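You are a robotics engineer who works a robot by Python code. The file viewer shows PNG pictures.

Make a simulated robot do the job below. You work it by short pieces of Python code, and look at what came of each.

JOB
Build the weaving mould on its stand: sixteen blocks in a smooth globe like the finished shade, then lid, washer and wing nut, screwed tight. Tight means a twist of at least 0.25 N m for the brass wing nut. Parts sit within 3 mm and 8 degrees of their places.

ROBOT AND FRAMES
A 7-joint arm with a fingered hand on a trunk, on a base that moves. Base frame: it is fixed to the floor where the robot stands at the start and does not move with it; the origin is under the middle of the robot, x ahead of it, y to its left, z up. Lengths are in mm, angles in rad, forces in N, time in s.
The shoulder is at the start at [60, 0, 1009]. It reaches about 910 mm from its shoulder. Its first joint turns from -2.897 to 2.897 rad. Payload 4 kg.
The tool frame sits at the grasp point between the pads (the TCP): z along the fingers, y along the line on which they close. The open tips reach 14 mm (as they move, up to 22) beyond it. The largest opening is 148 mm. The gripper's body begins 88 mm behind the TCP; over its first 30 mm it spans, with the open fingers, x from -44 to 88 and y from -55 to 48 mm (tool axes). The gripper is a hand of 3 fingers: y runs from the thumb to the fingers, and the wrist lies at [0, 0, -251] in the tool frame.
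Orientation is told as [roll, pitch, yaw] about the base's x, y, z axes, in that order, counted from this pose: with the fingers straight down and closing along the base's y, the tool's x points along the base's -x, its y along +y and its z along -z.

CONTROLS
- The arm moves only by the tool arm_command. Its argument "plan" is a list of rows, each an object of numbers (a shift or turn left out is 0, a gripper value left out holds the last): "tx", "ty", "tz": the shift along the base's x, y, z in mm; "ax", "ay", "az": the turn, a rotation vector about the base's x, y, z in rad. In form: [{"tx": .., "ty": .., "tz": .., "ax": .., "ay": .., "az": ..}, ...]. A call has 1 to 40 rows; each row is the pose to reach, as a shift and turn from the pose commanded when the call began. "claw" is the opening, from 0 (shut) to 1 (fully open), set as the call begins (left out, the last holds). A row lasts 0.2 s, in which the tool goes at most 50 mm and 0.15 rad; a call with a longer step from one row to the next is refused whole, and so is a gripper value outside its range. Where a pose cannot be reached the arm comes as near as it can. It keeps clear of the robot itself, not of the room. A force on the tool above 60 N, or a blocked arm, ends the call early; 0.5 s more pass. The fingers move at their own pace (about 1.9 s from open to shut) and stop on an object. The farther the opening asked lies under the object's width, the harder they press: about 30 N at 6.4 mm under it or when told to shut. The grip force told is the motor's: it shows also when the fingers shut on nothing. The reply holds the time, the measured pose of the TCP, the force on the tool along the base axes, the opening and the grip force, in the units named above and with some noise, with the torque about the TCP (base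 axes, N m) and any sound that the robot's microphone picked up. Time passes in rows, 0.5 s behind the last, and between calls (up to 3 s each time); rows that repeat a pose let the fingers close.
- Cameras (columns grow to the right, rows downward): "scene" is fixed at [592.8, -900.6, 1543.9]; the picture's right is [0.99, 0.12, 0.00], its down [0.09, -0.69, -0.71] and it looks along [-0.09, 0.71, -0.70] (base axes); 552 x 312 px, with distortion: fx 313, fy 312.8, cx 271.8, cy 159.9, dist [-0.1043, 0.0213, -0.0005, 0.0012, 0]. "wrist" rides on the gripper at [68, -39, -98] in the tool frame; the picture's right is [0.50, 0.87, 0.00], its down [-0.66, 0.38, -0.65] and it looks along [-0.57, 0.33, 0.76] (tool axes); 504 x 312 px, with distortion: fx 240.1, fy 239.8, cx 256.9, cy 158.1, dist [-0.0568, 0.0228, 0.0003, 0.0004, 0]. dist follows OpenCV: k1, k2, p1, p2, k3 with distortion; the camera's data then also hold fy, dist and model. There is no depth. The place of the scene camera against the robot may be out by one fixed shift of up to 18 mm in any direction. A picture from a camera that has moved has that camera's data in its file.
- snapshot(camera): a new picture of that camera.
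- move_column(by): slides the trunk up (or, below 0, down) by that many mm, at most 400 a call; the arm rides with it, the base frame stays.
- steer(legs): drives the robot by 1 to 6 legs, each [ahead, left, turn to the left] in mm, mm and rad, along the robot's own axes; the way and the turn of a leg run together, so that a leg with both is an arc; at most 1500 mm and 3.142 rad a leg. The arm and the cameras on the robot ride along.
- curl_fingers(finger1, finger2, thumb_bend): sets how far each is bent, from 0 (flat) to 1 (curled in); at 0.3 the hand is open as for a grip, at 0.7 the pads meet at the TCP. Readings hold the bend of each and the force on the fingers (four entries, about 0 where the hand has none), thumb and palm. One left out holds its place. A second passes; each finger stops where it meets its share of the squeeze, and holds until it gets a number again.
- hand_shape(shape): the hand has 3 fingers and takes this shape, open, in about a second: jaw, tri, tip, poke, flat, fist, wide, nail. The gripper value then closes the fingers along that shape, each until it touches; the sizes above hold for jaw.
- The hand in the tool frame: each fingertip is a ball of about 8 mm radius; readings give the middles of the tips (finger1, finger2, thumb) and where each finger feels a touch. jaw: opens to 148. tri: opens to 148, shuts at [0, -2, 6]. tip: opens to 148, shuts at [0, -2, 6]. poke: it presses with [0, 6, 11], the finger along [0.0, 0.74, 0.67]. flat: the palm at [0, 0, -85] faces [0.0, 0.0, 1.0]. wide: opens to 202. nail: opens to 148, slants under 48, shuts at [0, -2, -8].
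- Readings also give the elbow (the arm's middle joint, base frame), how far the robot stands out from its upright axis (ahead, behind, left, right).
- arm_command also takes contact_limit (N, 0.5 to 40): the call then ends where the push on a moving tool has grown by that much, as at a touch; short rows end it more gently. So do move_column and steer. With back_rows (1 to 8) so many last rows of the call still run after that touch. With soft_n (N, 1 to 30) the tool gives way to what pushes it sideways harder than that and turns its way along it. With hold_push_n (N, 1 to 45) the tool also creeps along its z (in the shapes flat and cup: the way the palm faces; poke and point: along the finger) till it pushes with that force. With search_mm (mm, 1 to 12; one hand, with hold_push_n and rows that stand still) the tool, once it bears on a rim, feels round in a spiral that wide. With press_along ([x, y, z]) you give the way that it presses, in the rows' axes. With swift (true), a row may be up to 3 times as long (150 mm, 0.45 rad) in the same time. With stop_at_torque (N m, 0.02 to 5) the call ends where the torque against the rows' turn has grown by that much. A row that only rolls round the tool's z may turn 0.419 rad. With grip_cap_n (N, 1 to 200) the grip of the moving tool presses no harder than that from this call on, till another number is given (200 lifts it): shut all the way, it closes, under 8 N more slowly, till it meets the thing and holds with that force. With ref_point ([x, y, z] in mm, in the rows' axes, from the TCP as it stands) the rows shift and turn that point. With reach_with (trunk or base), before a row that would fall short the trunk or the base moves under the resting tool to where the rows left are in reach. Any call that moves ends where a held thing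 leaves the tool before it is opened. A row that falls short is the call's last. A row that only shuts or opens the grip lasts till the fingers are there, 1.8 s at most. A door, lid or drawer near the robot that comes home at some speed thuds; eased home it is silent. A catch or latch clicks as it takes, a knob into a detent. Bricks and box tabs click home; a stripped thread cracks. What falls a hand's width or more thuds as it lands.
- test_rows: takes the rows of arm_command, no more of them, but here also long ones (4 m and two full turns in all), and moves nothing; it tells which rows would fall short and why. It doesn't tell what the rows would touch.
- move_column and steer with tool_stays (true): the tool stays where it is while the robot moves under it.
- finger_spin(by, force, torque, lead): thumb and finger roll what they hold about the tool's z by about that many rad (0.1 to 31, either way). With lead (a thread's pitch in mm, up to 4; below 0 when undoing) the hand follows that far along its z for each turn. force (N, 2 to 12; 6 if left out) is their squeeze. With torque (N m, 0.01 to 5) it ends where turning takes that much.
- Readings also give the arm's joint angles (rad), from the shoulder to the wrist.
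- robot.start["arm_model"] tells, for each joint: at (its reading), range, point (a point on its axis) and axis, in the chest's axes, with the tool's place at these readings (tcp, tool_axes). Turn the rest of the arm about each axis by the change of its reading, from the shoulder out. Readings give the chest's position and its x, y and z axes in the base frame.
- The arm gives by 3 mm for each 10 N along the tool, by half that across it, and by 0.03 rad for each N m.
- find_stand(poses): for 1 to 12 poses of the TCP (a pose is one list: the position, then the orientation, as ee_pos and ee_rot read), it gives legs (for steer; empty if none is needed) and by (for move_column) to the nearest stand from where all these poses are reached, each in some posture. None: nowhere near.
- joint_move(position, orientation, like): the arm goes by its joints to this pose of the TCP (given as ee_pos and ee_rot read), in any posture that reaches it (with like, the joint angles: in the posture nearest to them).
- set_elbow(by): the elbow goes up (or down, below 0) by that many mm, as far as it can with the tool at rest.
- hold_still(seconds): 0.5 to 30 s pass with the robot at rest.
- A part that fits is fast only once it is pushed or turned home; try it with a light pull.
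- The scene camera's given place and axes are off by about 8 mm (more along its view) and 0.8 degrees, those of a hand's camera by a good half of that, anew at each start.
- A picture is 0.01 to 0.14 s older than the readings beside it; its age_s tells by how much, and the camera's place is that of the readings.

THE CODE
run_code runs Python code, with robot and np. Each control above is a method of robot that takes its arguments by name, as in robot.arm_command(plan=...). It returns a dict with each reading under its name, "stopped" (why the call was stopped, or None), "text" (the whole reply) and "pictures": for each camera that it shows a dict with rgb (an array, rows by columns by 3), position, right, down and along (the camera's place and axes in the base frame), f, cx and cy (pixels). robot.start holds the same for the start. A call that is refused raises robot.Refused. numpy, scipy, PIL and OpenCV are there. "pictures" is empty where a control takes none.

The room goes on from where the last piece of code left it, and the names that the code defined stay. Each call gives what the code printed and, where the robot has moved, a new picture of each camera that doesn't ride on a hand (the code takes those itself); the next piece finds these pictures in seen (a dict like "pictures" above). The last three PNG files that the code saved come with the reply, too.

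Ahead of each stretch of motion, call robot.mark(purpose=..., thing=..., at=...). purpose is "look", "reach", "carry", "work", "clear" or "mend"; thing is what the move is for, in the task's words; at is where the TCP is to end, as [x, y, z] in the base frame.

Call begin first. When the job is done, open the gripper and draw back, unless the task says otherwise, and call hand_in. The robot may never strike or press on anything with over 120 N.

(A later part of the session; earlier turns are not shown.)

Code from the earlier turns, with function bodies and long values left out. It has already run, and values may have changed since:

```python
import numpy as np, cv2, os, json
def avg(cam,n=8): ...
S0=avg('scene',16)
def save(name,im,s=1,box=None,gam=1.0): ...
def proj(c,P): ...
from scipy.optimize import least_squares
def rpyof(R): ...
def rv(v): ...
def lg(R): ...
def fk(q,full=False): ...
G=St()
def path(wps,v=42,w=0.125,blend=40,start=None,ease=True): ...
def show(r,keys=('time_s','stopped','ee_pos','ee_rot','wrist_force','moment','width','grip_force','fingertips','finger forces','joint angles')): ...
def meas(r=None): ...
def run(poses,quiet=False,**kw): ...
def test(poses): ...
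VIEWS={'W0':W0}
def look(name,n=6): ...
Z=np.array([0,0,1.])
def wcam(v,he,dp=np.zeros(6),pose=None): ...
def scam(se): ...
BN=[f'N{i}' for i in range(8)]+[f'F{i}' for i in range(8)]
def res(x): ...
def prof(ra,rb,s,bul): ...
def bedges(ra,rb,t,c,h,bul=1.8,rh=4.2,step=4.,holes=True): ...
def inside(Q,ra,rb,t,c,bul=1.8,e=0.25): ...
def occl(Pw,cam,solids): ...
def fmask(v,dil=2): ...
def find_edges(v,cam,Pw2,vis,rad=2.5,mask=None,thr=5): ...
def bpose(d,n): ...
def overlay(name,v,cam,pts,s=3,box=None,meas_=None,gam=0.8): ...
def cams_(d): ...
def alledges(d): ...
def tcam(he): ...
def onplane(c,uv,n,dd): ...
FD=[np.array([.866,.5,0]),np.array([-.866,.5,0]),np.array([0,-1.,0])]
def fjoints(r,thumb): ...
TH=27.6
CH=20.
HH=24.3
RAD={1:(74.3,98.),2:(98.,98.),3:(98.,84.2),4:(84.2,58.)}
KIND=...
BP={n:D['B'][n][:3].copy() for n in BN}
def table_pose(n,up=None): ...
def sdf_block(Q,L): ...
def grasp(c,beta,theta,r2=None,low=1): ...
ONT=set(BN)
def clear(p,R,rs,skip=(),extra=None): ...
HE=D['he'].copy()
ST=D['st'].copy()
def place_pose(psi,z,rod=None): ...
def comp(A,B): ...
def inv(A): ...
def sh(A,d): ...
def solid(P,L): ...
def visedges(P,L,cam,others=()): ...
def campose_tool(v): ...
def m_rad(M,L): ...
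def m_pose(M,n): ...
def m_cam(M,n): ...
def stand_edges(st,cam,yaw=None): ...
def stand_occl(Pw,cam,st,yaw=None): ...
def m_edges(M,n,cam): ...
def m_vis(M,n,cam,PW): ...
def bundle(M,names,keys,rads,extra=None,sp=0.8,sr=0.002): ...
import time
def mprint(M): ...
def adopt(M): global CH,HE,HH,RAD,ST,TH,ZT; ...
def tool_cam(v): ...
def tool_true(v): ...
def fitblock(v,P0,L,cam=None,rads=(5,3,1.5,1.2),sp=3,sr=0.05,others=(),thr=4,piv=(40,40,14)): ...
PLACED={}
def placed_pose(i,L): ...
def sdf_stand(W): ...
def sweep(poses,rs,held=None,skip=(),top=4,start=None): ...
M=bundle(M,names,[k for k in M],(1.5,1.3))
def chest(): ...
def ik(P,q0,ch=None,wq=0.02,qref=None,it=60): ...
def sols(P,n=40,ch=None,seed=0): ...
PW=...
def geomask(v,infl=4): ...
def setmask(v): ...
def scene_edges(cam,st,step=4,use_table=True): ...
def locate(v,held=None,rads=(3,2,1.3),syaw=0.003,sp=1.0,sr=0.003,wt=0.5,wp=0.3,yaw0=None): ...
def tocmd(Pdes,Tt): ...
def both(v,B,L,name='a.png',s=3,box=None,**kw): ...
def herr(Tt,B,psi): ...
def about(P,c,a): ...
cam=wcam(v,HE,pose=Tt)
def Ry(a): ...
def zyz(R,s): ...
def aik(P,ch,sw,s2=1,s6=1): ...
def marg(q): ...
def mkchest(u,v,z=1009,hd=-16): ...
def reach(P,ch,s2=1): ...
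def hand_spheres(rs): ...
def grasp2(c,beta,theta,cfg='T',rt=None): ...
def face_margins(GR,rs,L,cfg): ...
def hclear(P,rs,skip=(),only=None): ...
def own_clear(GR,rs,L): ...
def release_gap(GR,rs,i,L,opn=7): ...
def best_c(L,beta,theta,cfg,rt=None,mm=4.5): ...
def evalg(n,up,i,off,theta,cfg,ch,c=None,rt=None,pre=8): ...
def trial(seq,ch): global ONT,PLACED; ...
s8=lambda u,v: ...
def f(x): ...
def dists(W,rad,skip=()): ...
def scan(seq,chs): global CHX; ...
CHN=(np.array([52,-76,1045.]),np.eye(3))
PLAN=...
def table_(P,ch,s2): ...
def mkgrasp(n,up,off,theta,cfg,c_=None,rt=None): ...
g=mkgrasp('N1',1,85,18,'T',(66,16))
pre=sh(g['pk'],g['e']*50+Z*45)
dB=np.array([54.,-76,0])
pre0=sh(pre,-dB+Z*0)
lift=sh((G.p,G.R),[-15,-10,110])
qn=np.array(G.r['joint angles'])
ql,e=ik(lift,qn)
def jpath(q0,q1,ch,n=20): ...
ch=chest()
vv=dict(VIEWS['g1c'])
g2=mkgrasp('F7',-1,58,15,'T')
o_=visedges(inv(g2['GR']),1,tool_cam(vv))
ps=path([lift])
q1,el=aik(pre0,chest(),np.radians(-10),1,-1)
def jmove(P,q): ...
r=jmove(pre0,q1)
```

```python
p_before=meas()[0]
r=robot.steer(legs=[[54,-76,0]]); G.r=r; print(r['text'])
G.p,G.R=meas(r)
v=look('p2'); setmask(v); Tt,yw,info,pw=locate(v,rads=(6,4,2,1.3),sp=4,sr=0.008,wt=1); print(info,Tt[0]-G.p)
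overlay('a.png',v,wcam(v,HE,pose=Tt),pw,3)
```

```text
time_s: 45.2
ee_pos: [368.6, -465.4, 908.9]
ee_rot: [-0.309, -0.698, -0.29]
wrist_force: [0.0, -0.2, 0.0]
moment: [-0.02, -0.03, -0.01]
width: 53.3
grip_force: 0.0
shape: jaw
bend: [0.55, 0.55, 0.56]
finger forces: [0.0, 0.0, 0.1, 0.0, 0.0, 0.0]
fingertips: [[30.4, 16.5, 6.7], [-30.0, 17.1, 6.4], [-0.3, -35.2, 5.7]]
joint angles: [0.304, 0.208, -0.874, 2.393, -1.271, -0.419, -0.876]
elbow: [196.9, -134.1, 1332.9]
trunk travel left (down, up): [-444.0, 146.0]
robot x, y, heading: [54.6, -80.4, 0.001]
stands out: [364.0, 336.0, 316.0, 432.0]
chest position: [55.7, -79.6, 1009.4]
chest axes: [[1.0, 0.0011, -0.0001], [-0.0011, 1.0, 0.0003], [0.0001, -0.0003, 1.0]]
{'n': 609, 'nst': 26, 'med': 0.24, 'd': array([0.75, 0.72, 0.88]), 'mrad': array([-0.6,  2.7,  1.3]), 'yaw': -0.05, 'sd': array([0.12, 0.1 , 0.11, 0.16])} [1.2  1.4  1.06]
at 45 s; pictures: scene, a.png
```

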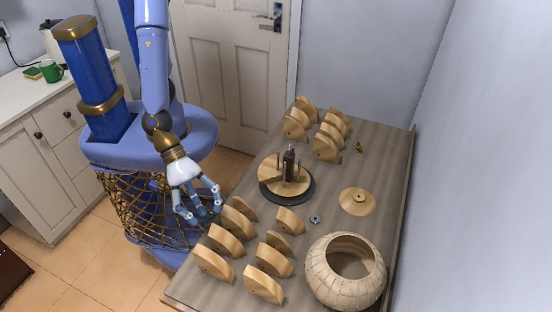

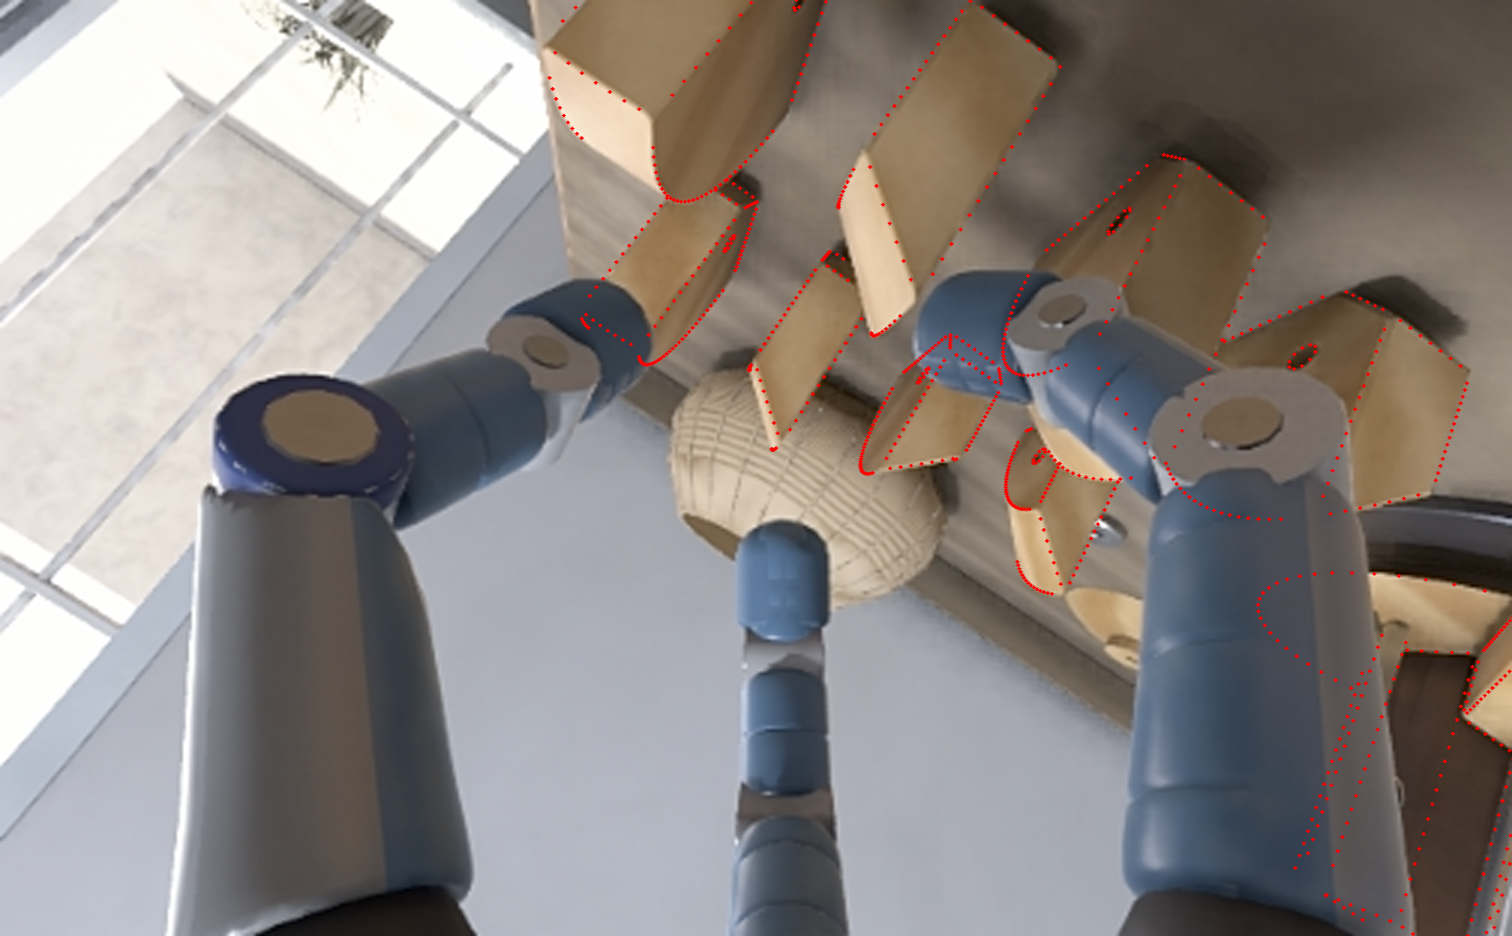

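```python
pk=tocmd(g['pk'],Tt); ps=path([pk],v=28); print(sweep([sh(P,Tt[0]-G.p) for P in ps],[35]*3),test(ps))
r=run(ps)
v0=look('g2o'); setmask(v0)
r=run([pk],claw=0.0,grip_cap_n=20); print(r.get('touch'),r['bend'])
v=look('g2'); setmask(v)
Tt0,yw,info,pw=locate(v0,wt=1); print(info); Bo=comp(inv(Tt0),table_pose('N1',1)); print('in-hand before closing vs plan',comp(g['GR'],Bo)[0],np.degrees(lg(comp(g['GR'],Bo)[1])))
B,info,ov=fitblock(v,Bo,1); print(info); Bi=inv(B); print('touch',[None if t is None else (Bi[1]@t+Bi[0]).round(1) for t in r['touch']],'tips',np.array(r['fingertips'])@Bi[1].T+Bi[0])
overlay('a.png',v,tool_cam(v),ov[0],3,None,ov[1])
```

```text
[(2.5, 'N1', 'F2', 3), (14.9, 'N0', 'Th', 4), (16.5, 'N2', 'F2', 4), (28.3, 'table', 'F1', 4)] every row is in reach
fingertips at the last pose, as now bent (base frame): [[387.0, -452.0, 799.0], [431.0, -465.0, 838.0], [385.0, -503.0, 831.0]]
time_s=46.6; stopped=None; ee_pos=[398.1, -468.8, 826.8]; ee_rot=[-0.309, -0.698, -0.29]; wrist_force=[0.2, -0.6, 0.0]; moment=[0.0, 0.03, -0.01]; width=53.3; grip_force=0.1; fingertips=[[30.4, 16.5, 6.7], [-30.0, 17.1, 6.4], [-0.3, -35.2, 5.7]]; finger forces=[0.0, 0.0, 0.0, 0.0, 0.1, 0.0]; joint angles=[0.323, 0.576, -0.812, 2.37, -0.857, -0.675, -1.103]
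time_s=47.7; stopped=None; ee_pos=[398.1, -468.5, 827.0]; ee_rot=[-0.308, -0.698, -0.29]; wrist_force=[0.4, 0.4, -0.3]; moment=[0.04, 0.01, 0.04]; width=35.9; grip_force=0.1; fingertips=[[20.0, 12.1, 6.3], [-20.7, 13.5, 6.6], [-0.6, -29.9, 7.0]]; finger forces=[1.4, 0.6, 0.1, 0.1, 1.9, 0.0]; joint angles=[0.323, 0.574, -0.812, 2.37, -0.857, -0.675, -1.101]
[[20.0, 5.9, 10.8], [-22.6, 5.4, 8.4], [0.3, -23.8, 5.0]] [0.62, 0.61, 0.59]
{'n': 331, 'nst': 6, 'med': 0.31, 'd': array([-0.23, -0.34,  0.34]), 'mrad': array([ 0.1,  2.3, -0.9]), 'yaw': -0.01, 'sd': array([0.07, 0.05, 0.07, 0.17])}
in-hand before closing vs plan [-0.25  1.44 -1.39] [ 0.16 -0.22 -0.15]
{'n': 77, 'of': 105, 'med': 0.14, 'd': array([-0.83,  0.76, -0.74]), 'rot': array([ 0.85, -0.89,  0.64]), 'sd': array([0.25, 0.25, 0.36, 0.53, 0.14, 0.28])}
touch [array([42.7,  8.4, 27.1]), array([72.2, 39.3, 26.2]), array([66.1, 13.4,  0.1])] tips [[44.63  7.03 34.36]
 [70.52 38.47 34.54]
 [66.57 14.   -6.37]]
at 48 s; pictures: scene, a.png
```

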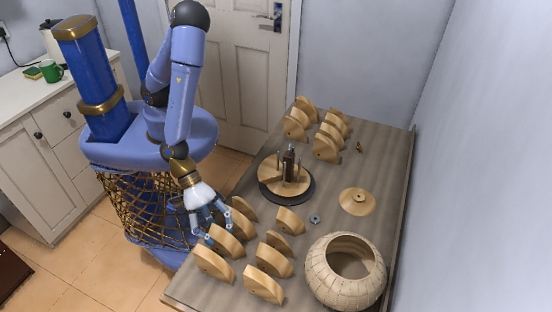

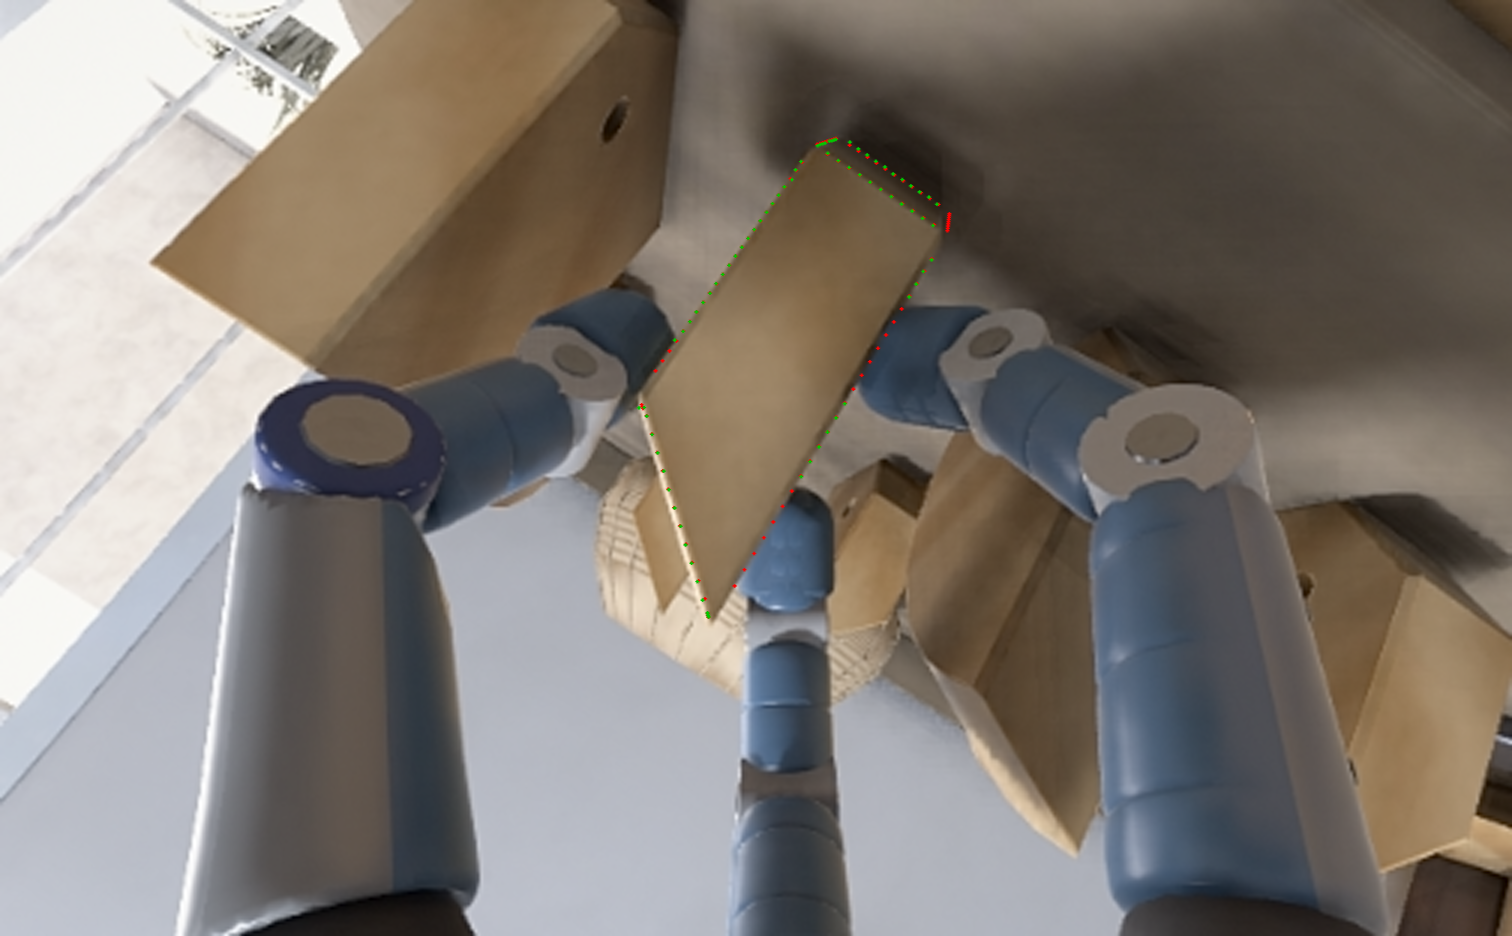

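```python
def gripstate(r): print({k:r.get(k) for k in ('time_s','grip_force','finger forces','fingertips','touch','wrist_force')})
r=robot.hold_still(seconds=0.6); G.r=r; gripstate(r)
v=look('g2b'); setmask(v); B,info,ov=fitblock(v,B,1); print(info)
r=robot.hold_still(seconds=0.5); G.r=r; gripstate(r)
v=look('g2c'); setmask(v); B,info,ov=fitblock(v,B,1); print(info); Bi=inv(B); print('touch',[None if t is None else (Bi[1]@t+Bi[0]).round(1) for t in r['touch']],'toolz',Bi[1][:,2])
overlay('a.png',v,tool_cam(v),ov[0],3,None,ov[1])
```

```text
{'time_s': 48.3, 'grip_force': 20.2, 'finger forces': [3.1, 2.0, 0.0, 0.0, 4.7, 0.1], 'fingertips': [[15.2, 10.8, 5.8], [-14.9, 9.6, 5.1], [0.0, -30.5, 6.2]], 'touch': [[14.6, 4.6, 6.7], [-13.6, 4.7, 8.0], [1.2, -24.9, 5.2]], 'wrist_force': [-0.4, 0.1, -0.8]}
{'n': 78, 'of': 109, 'med': 0.12, 'd': array([ 0.22,  0.58, -4.59]), 'rot': array([-5.77, -1.51,  0.34]), 'sd': array([0.29, 0.3 , 0.36, 0.56, 0.14, 0.32])}
{'time_s': 48.8, 'grip_force': 18.3, 'finger forces': [14.8, 12.8, 0.1, 0.0, 19.2, 0.0], 'fingertips': [[5.0, 10.0, 1.2], [-6.5, 8.7, 2.4], [0.4, -28.7, 5.9]], 'touch': [[3.8, 6.7, 6.2], [-5.3, 4.1, 4.7], [-0.2, -24.9, 5.1]], 'wrist_force': [0.2, 1.5, -0.3]}
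{'n': 67, 'of': 109, 'med': 0.28, 'd': array([ 3.89, -4.17, -1.35]), 'rot': array([-0.14, -3.08, -0.79]), 'sd': array([0.36, 0.42, 0.39, 0.62, 0.19, 0.45])}
touch [array([53.8, 19.9, 31.2]), array([61.2, 25.6, 28.9]), array([61.6, 18.6,  0.3])] toolz [-0.75  0.63 -0.18]
at 49 s; pictures: scene, a.png
```

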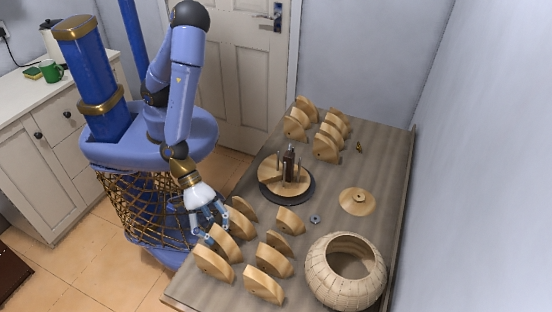

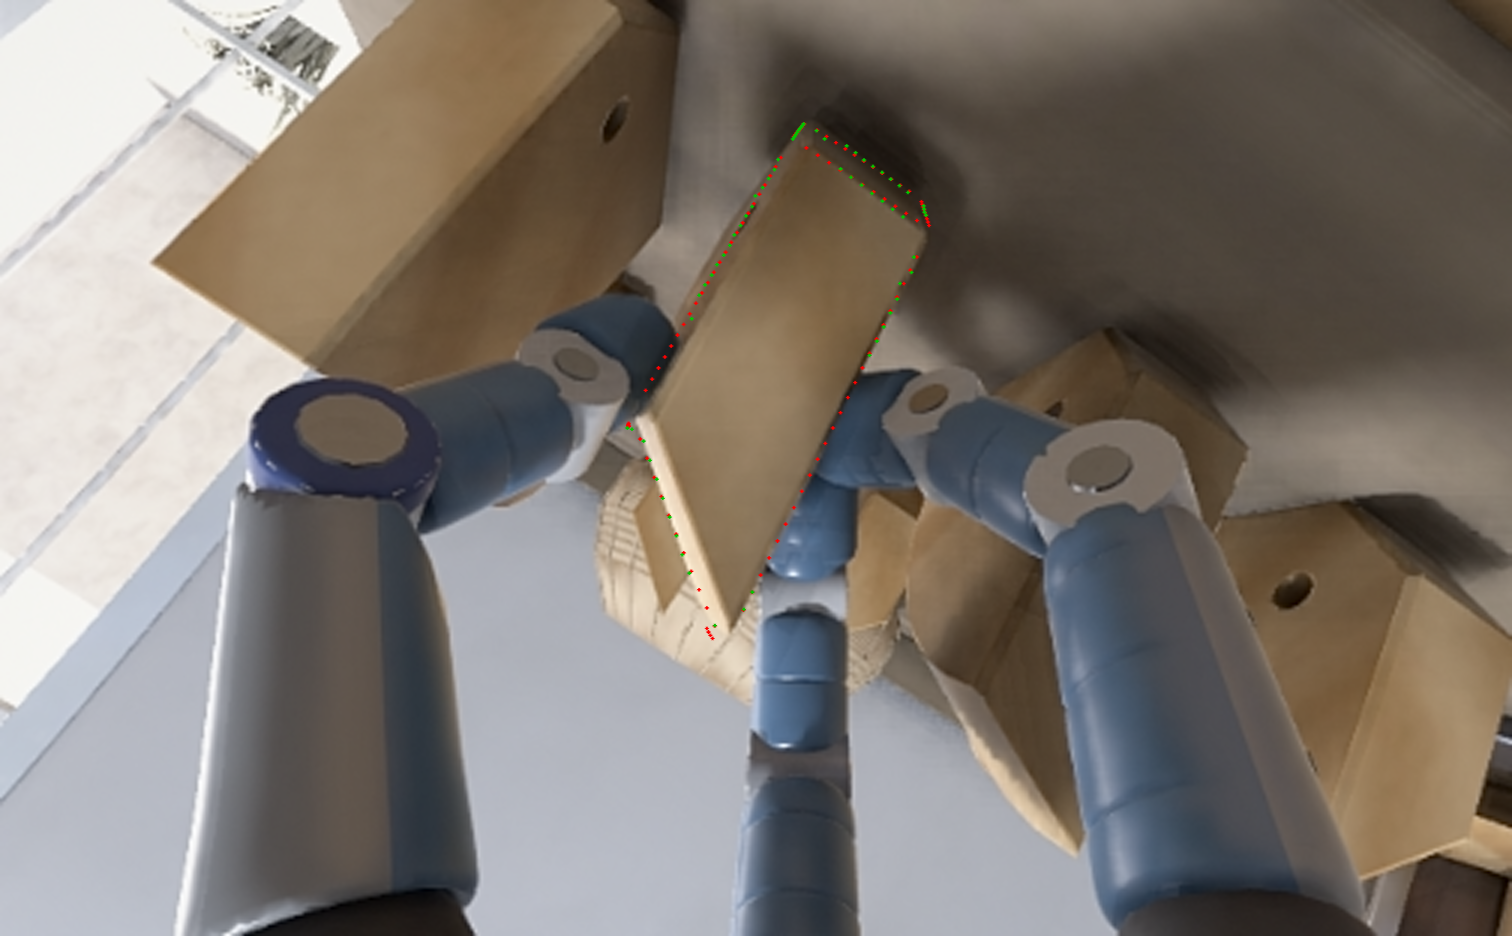

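```python
save('a.png',VIEWS['g2c']['rgb'],5,(40,0,330,230),0.7)
save('b.png',VIEWS['r1']['rgb'],9,(175,35,330,180),0.9)
save('c.png',VIEWS['g1']['rgb'],4,(0,60,380,260),0.7)
```

```text
at 49 s; pictures: a.png, b.png, c.png
```

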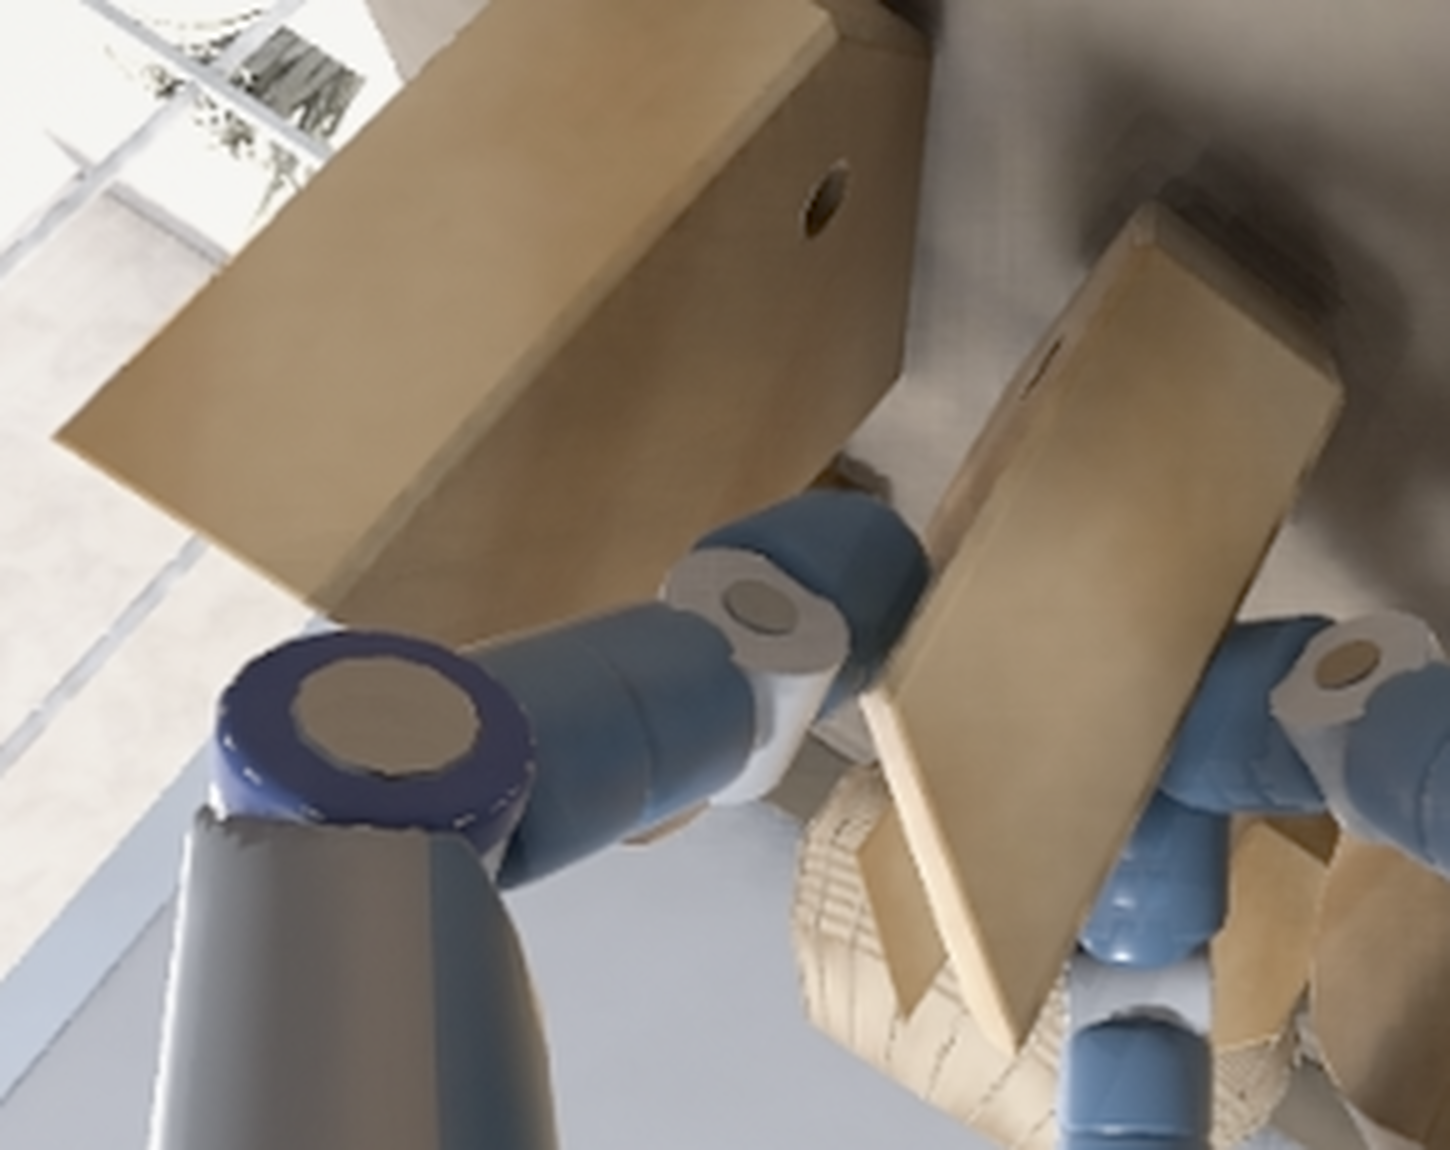

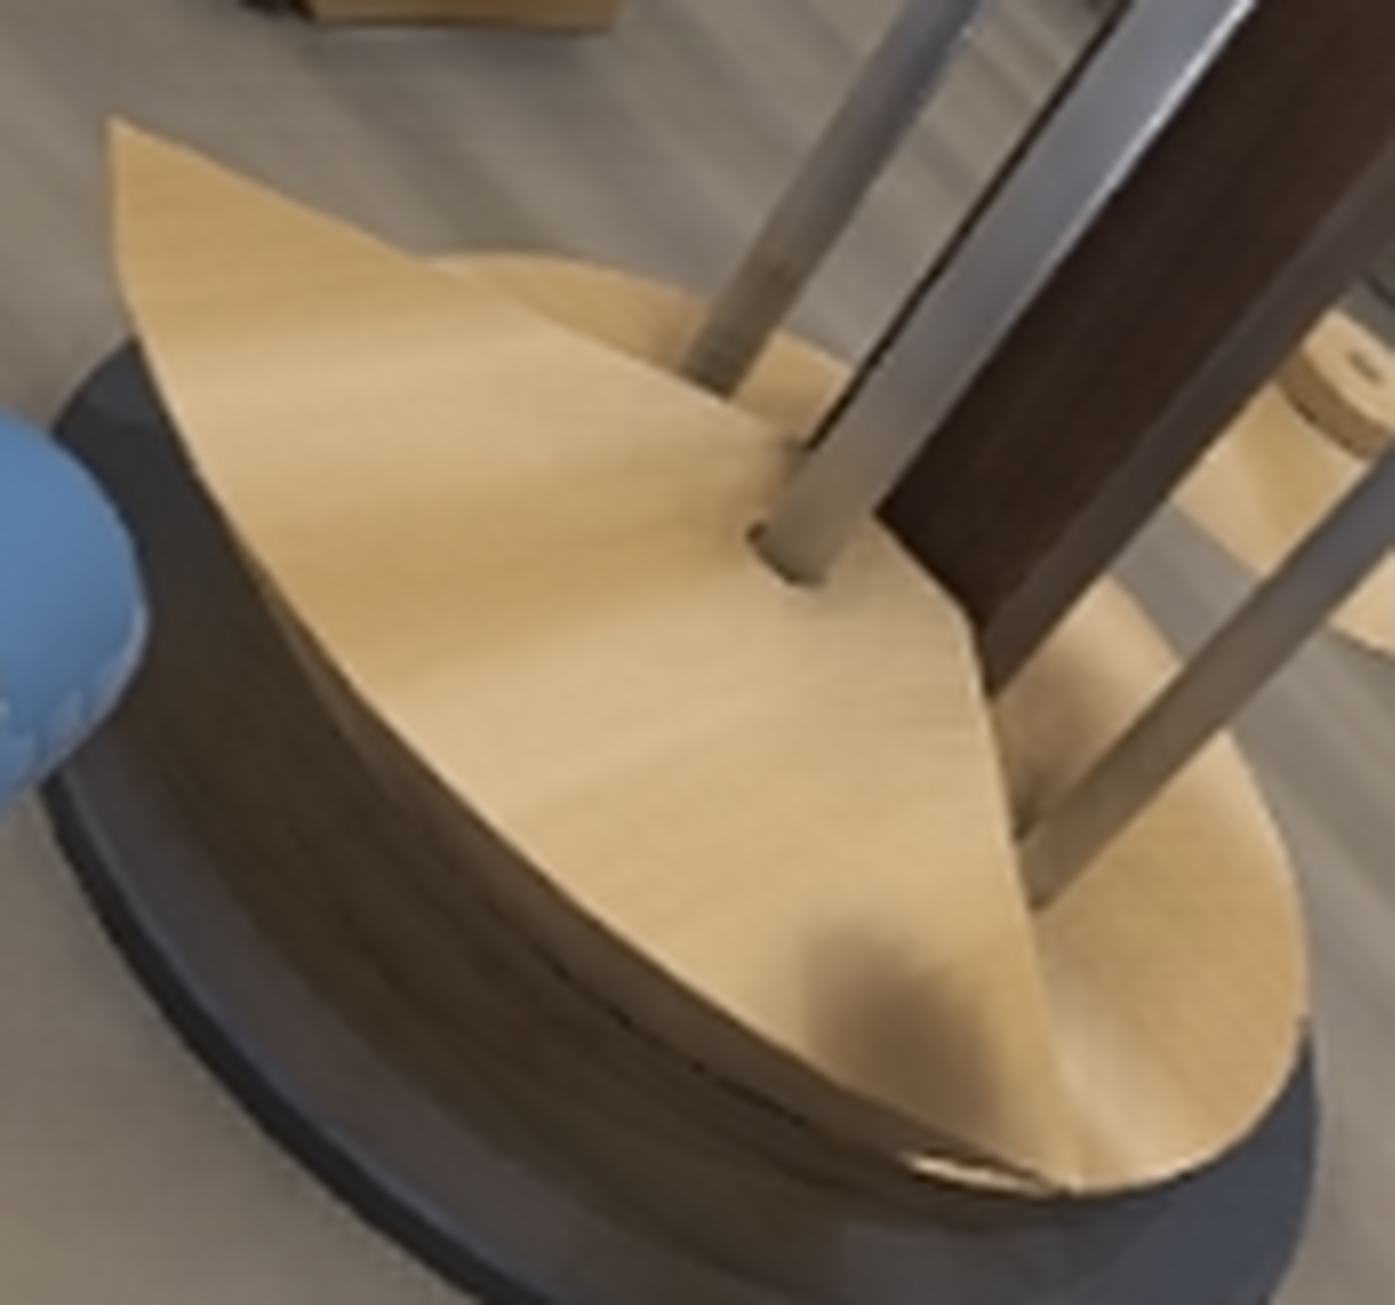

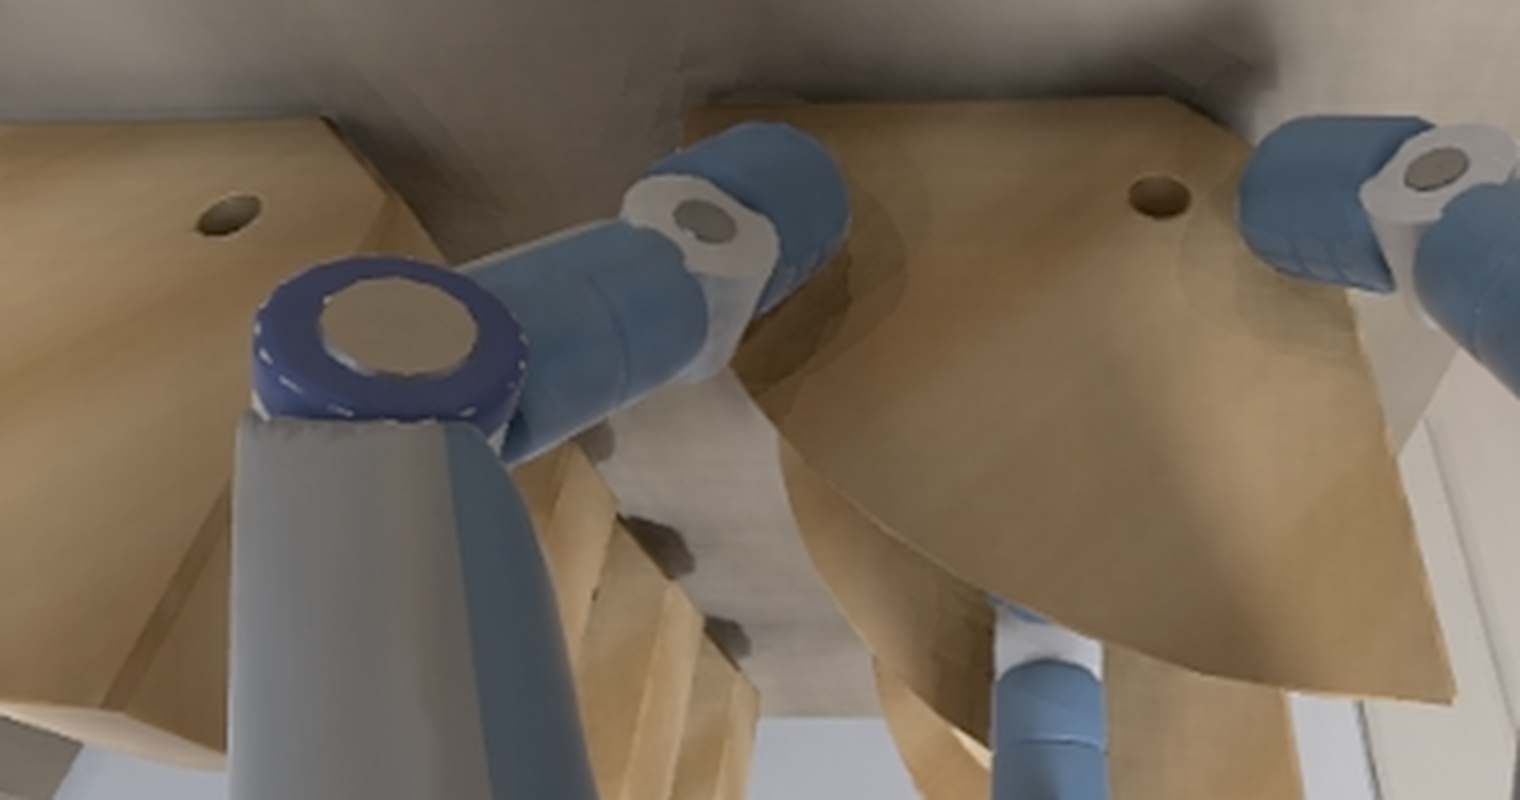

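```python
BV=2.0; RH=4.5
def bedges(ra,rb,t,c,h,bul=0.5,rh=None,step=4.,holes=True,bv=None):
    bv=BV if bv is None else bv; rh=RH if rh is None else rh; P=[];K=[]
    def add(f,n,k):
        s=(np.arange(n)+.5)/n; s=0.05+0.9*s if k!='hole' else s
        P.append(np.stack([f(s),f(s+1e-3)],1)); K.extend([k]*n)
    o=lambda s:np.ones_like(s); c2=c+1.414*bv
    for z,zi,r,tag in ((0,bv,ra,'a'),(t,t-bv,rb,'b')):
        ri=prof(ra,rb,zi/t,bul)
        add(lambda s:np.c_[r*np.cos(s*np.pi/2),r*np.sin(s*np.pi/2),z*o(s)],int(130/step),'arc'+tag)
        n=int(45/step)
        add(lambda s:np.c_[c+(r-c)*s,bv*o(s),z*o(s)],n,'x'+tag); add(lambda s:np.c_[bv*o(s),c+(r-c)*s,z*o(s)],n,'y'+tag)
        add(lambda s:np.c_[c+(ri-c)*s,0*s,zi*o(s)],n,'X'+tag); add(lambda s:np.c_[0*s,c+(ri-c)*s,zi*o(s)],n,'Y'+tag)
        add(lambda s:np.c_[bv+(c2-2*bv)*s,c2-bv-(c2-2*bv)*s,z*o(s)],int(20/step),'ch'+tag); add(lambda s:np.c_[c*s,c*(1-s),zi*o(s)],int(20/step),'CH'+tag)
        if holes: add(lambda s:np.c_[h+rh*np.cos(2*np.pi*s),h+rh*np.sin(2*np.pi*s),z*o(s)],10,'hole')
    n=int(28/step); zz=lambda s:bv+(t-2*bv)*s
    add(lambda s:np.c_[c*o(s),0*s,zz(s)],n,'cx'); add(lambda s:np.c_[0*s,c*o(s),zz(s)],n,'cy')
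    add(lambda s:np.c_[prof(ra,rb,zz(s)/t,bul),0*s,zz(s)],n,'px'); add(lambda s:np.c_[0*s,prof(ra,rb,zz(s)/t,bul),zz(s)],n,'py')
    return np.concatenate(P),np.array(K)
def inside(Q,ra,rb,t,c,bul=0.5,e=0.08):
    x,y,z=Q[...,0],Q[...,1],Q[...,2]; dz=np.minimum(z,t-z); m=np.minimum(np.minimum(x,y),(x+y-c)/1.414)
    return (m>e)&(dz>e)&(m+dz>BV+e)&(np.hypot(x,y)<prof(ra,rb,z/t,bul)-e-0.2)
def occl(Pw,cam,solids):
    d=cam['position']-Pw; d/=np.linalg.norm(d,axis=1,keepdims=True)
    s=np.r_[0.8,np.arange(1.5,30,1.5),np.arange(30,260,4.)]
    oc=np.zeros(len(Pw),bool)
    for (o,R,ra,rb,t,c) in solids:
        cen=o+R@[45,45,t/2]; w=cen-Pw; near=(np.linalg.norm(w-(w*d).sum(1)[:,None]*d,axis=1)<75)&~oc
        if near.any(): oc[near]|=inside(((Pw[near]-o)@R)[:,None]+(d[near]@R)[:,None]*s[None,:,None],ra,rb,t,c).any(1)
    return oc
def m_edges(M,n,cam):
    v=S0 if n=='S' else VIEWS[n]; s=M['shape']; bu=M['bul']; E_={L:bedges(*m_rad(M,L),s[0],s[1],s[2],bul=bu[1] if L==2 else bu[0],rh=s[8],step=5,bv=2+s[9]) for L in (1,2,3,4)}; P=[];K=[]
    for b_ in v['on']:
        o,R=m_pose(M,b_); e,k=E_[KIND[b_][0]]; P.append(e@R.T+o); K.append(k)
    if v['stand']: e,k=stand_edges(M['st'],cam); P.append(e); K.append(k)
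    return np.concatenate(P),np.concatenate(K)
M['bul']=np.array([0.3,0.5]); M['shape'][8]=4.5
for n in ('p2','g2o'):
    VIEWS[n]['on']=[b_ for b_ in BN if b_!='N4']; VIEWS[n]['stand']=False; M['v'+n]=np.zeros(6)
for n in ('W0','V1','V2','V3','p1','g1'): VIEWS[n].setdefault('r',robot.start); setmask(VIEWS[n])
t0=time.time()
M=bundle(M,['p2','g2o'],['vp2','vg2o'],(2,1.3),sp=2,sr=0.005)
names=['S','W0','V1','V2','V3','p1','c1b','g1','p2','g2o']
M=bundle(M,names,[k for k in M],(1.3,1.0),extra=lambda N:[N['bul']/2]); mprint(M); print(time.time()-t0)
cam=m_cam(M,'g2o'); PW,K=m_edges(M,'g2o',cam); overlay('a.png',VIEWS['g2o'],cam,PW[m_vis(M,'g2o',cam,PW),0],4,(40,0,420,230))
```

```text
he [ 0.93 -2.02 -2.79] [-0.18 -2.28 11.64]
se [ -0.77 -13.12   6.34] [  9.81 -12.42  -0.15]
zt [761.81]
shape [28.05 21.29 25.04 75.24 99.09 99.11 85.11 59.3   4.43 -0.63]
st [ 564.79 -208.57   -0.28   35.92  897.15   14.55  898.12  941.47  787.78   75.92    3.93    4.03]
bN0 [ -98.68 -376.64] -16.1; bN1 [ -98.5  -308.57] -16.1; bN2 [ -98.49 -240.55] -16.2; bN3 [ -98.45 -172.84] -16.0; bN4 [-97.89 167.38] -16.0; bN5 [-97.78 235.47] -16.2; bN6 [-97.68 303.78] -16.2; bN7 [-97.57 371.68] -16.0; bF0 [  41.33 -377.03] -16.2; bF1 [  41.52 -308.86] -16.3; bF2 [  41.22 -240.93] -16.2; bF3 [  41.46 -172.9 ] -16.2; bF4 [ 41.9  167.19] -16.2; bF5 [ 42.1  235.15] -16.1; bF6 [ 42.3  303.28] -16.0; bF7 [ 42.93 371.6 ] -16.1; vW0 [-0.01 -0.57  1.22] [ 0.05 -0.39 -0.31]
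vV1 [ 0.05  0.33 -0.5 ] [ 0.51 -0.02  0.12]
vV2 [-0.72  0.42  0.21] [-0.34 -0.2  -0.54]
vV3 [ 0.35 -0.04 -0.29] [-1.25  1.11 -1.66]
vp1 [-0.76 -0.27 -0.34] [0.15 0.42 0.45]
vc1b [-0.12  0.13 -0.48] [-0.49  1.78 -0.65]
vg1 [ 0.62 -0.21 -0.41] [-0.79  0.2   0.42]
Traceback (most recent call last):
  File "code40", line 45, in <module>
    M=bundle(M,names,[k for k in M],(1.3,1.0),extra=lambda N:[N['bul']/2]); mprint(M); print(time.time()-t0)
                                                                            ~~~~~~^^^
  File "code16", line 78, in mprint
    if k[0]=='b': print(k,Ti(np.r_[M[k][:2],0])[:2],np.degrees(M[k][2]).round(1),end='; ')
                                                               ~~~~^^^
IndexError: index 2 is out of bounds for axis 0 with size 2
at 49 s; pictures: none, as the robot has not moved
```

```python
print(M['bul'],M['vp2'],M['vg2o']); adopt(M); BV=2+M['shape'][9]; RH=M['shape'][8]; BUL=M['bul'].copy(); SC=scam(M['se'])
for n in BN: BP[n][2]=np.radians(-16.1)
def Eb(L,step=2.5): return bedges(*RAD[L],TH,CH,HH,bul=BUL[1] if L==2 else BUL[0],step=step)
def sph_occl(Pw,cam,S):
    d=cam['position']-Pw; d/=np.linalg.norm(d,axis=1,keepdims=True); w=S[None,:,:3]-Pw[:,None]; t=(w*d[:,None]).sum(2)
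    return ((np.linalg.norm(w-t[...,None]*d[:,None],axis=2)<S[None,:,3])&(t>-S[None,:,3]*0.5)).any(1)
def tip_r(r): t=np.array(r['fingertips']); return [float(np.clip(t[i]@FD[i],8,82)) for i in range(3)]
def hand_world(Tt,r,infl=0):
    S,nm=hand_spheres(tip_r(r)); S=S.copy(); S[:,:3]=S[:,:3]@Tt[1].T+Tt[0]; S[:,3]+=infl; return S
def all_solids(): return [solid(table_pose(n),KIND[n][0]) for n in ONT]+[solid(placed_pose(*k),k[1]) for k in PLACED]
def fithand(v,B0,L,Tt=None,sv=None,rads=(6,4,2.5,1.5,1.1),sp=3,sr=0.06,starts=None,verbose=True,wtouch=1.0):
    """pose of the held block in the tool frame from wrist picture, touches and (optionally) the scene picture"""
    cam=tool_cam(v); piv=np.array([45,45,14.]); E_,K=Eb(L); tch=[np.array(t,float) for t in (v['r'].get('touch') or []) if t is not None]
    best=None
    for x0 in (starts or [np.zeros(6)]):
        x=np.array(x0,float)
        def P_(x): R=B0[1]@rv(x[3:]); return B0[0]+B0[1]@(piv+x[:3])-R@piv,R
        for rad in rads:
            P=P_(x); W=E_@P[1].T+P[0]; vis=~occl(W[:,0],cam,[solid(P,L)])
            if rad>2.6: vis&=~np.isin(K,['Xa','Ya','Xb','Yb','CHa','CHb'])|~np.roll(vis,0)
            e=find_edges(v,cam,W,vis,rad,v['mask'],4); es=None
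            if sv is not None and rad<2.6:
                Pw=comp(Tt,P); Ws=E_@Pw[1].T+Pw[0]; vs=~occl(Ws[:,0],SC,[solid(Pw,L)]+all_solids())&~sph_occl(Ws[:,0],SC,hand_world(Tt,v['r'],5))&~stand_occl(Ws[:,0],SC,ST)&(K!='hole')
                es=find_edges(sv,SC,Ws,vs,min(rad,1.3),None,6)
            def rr_(x):
                P=P_(x); r1=((proj(cam,E_[e[0],0]@P[1].T+P[0])-e[1])*e[2]).sum(1)
                if es is None: return r1,np.zeros(0),P
                Pw=comp(Tt,P); return r1,((proj(SC,E_[es[0],0]@Pw[1].T+Pw[0])+x2_-es[1])*es[2]).sum(1),P
            def f(y):
                nonlocal x2_; x2_=y[6:]; r1,r2,P=rr_(y[:6]); r1=r1*np.sqrt(e[3])/(0.2*rad); rob=lambda r:np.sign(r)*np.sqrt(np.log1p(r*r))
                zt_=[(P[1][:,2]@(t-P[0])) for t in tch]; rt=[(z-(0.2 if z<14 else TH-0.2))/1.0*wtouch for z in zt_]
                return np.r_[rob(r1)*0.6,rob(r2*np.sqrt(es[3])/0.25)*0.5 if es is not None else [],rt,y[:3]/sp,y[3:6]/sr,y[6:]/0.3]
            x2_=np.zeros(2); s_=least_squares(f,np.r_[x,0,0],x_scale=[1,1,1,.01,.01,.01,.3,.3]); x=s_.x[:6]; x2_=s_.x[6:]
        r1,r2,P=rr_(x); score=(np.exp(-(r1/0.45)**2)*np.sqrt(e[3])).sum()+(np.exp(-(r2/0.35)**2)*np.sqrt(es[3])).sum()*0.5 if es is not None else (np.exp(-(r1/0.45)**2)*np.sqrt(e[3])).sum()
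        if best is None or score>best[0]:
            Cv=np.linalg.inv(s_.jac.T@s_.jac)[:6,:6]; dh=np.array([HH,HH,0])-piv; Jh=np.c_[np.eye(3),np.array([[0,dh[2],-dh[1]],[-dh[2],0,dh[0]],[dh[1],-dh[0],0]])]
            Bi=inv(P); best=(score,P,dict(n=len(r1),of=int(vis.sum()),med=round(float(np.median(np.abs(r1))),2),ns=len(r2),meds=round(float(np.median(np.abs(r2))),2) if len(r2) else None,soff=x2_.round(2),d=x[:3].round(1),rot=np.degrees(x[3:]).round(1),sdhole=np.sqrt(np.diag(Jh@Cv@Jh.T)).round(2),sdrot=np.degrees(np.sqrt(np.diag(Cv)[3:])).round(2),tilt=round(float(np.degrees(np.arcsin(-Bi[1][2,2]))),1),tz=[round(float(P[1][:,2]@(t-P[0])),1) for t in tch]),(E_[vis,0]@P[1].T+P[0],e[1]))
    if verbose: print('hand',best[2])
    return best[1],best[3]
r=robot.hold_still(seconds=0.5); G.r=r; gripstate(r)
v=look('g2d'); setmask(v); sv=avg('scene',8)
Tt,yw,info,pw=locate(v,(B,1),wt=1); print(info)
B,ov=fithand(v,B,1,Tt,sv,starts=[np.zeros(6),[-3,3,0,0,0,0],[0,0,0,-.05,-.05,0]])
e_=comp(inv(table_pose('N1',1)),comp(Tt,B)); print('vs table',e_[0],np.degrees(lg(e_[1])))
overlay('a.png',v,tool_cam(v),ov[0],5,(170,20,350,230),ov[1])
```

```text
[0.08 0.39] [0.53 0.68 0.47 0.   0.   0.  ] [ 0.09 -0.39  0.1  -0.    0.   -0.  ]
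{'time_s': 49.3, 'grip_force': 20.5, 'finger forces': [16.9, 15.1, 0.0, 0.0, 23.2, 0.0], 'fingertips': [[5.6, 9.7, 1.8], [-6.8, 8.3, 2.0], [-0.3, -30.0, 5.6]], 'touch': [[3.6, 4.7, 5.6], [-4.6, 5.0, 6.4], [-0.1, -25.8, 5.6]], 'wrist_force': [0.7, 0.0, 0.8]}
{'n': 279, 'nst': 12, 'med': 0.26, 'd': array([ 0.14, -0.41, -0.06]), 'mrad': array([ 0.2,  1.3, -2.1]), 'yaw': 0.05, 'sd': array([0.05, 0.07, 0.07, 0.16])}
hand {'n': 130, 'of': 218, 'med': 0.4, 'ns': 81, 'meds': 0.62, 'soff': array([-0.06,  0.13]), 'd': array([-1.8,  1.2, -1.4]), 'rot': array([-2.6, -2.6, -0.7]), 'sdhole': array([0.2 , 0.26, 0.05]), 'sdrot': array([0.14, 0.12, 0.32]), 'tilt': 6.8, 'tz': [29.0, 29.3, -1.2]}
vs table [ 4.44 -2.72 -7.55] [-7.69 -8.13 -0.49]
at 49 s; pictures: scene, a.png
```

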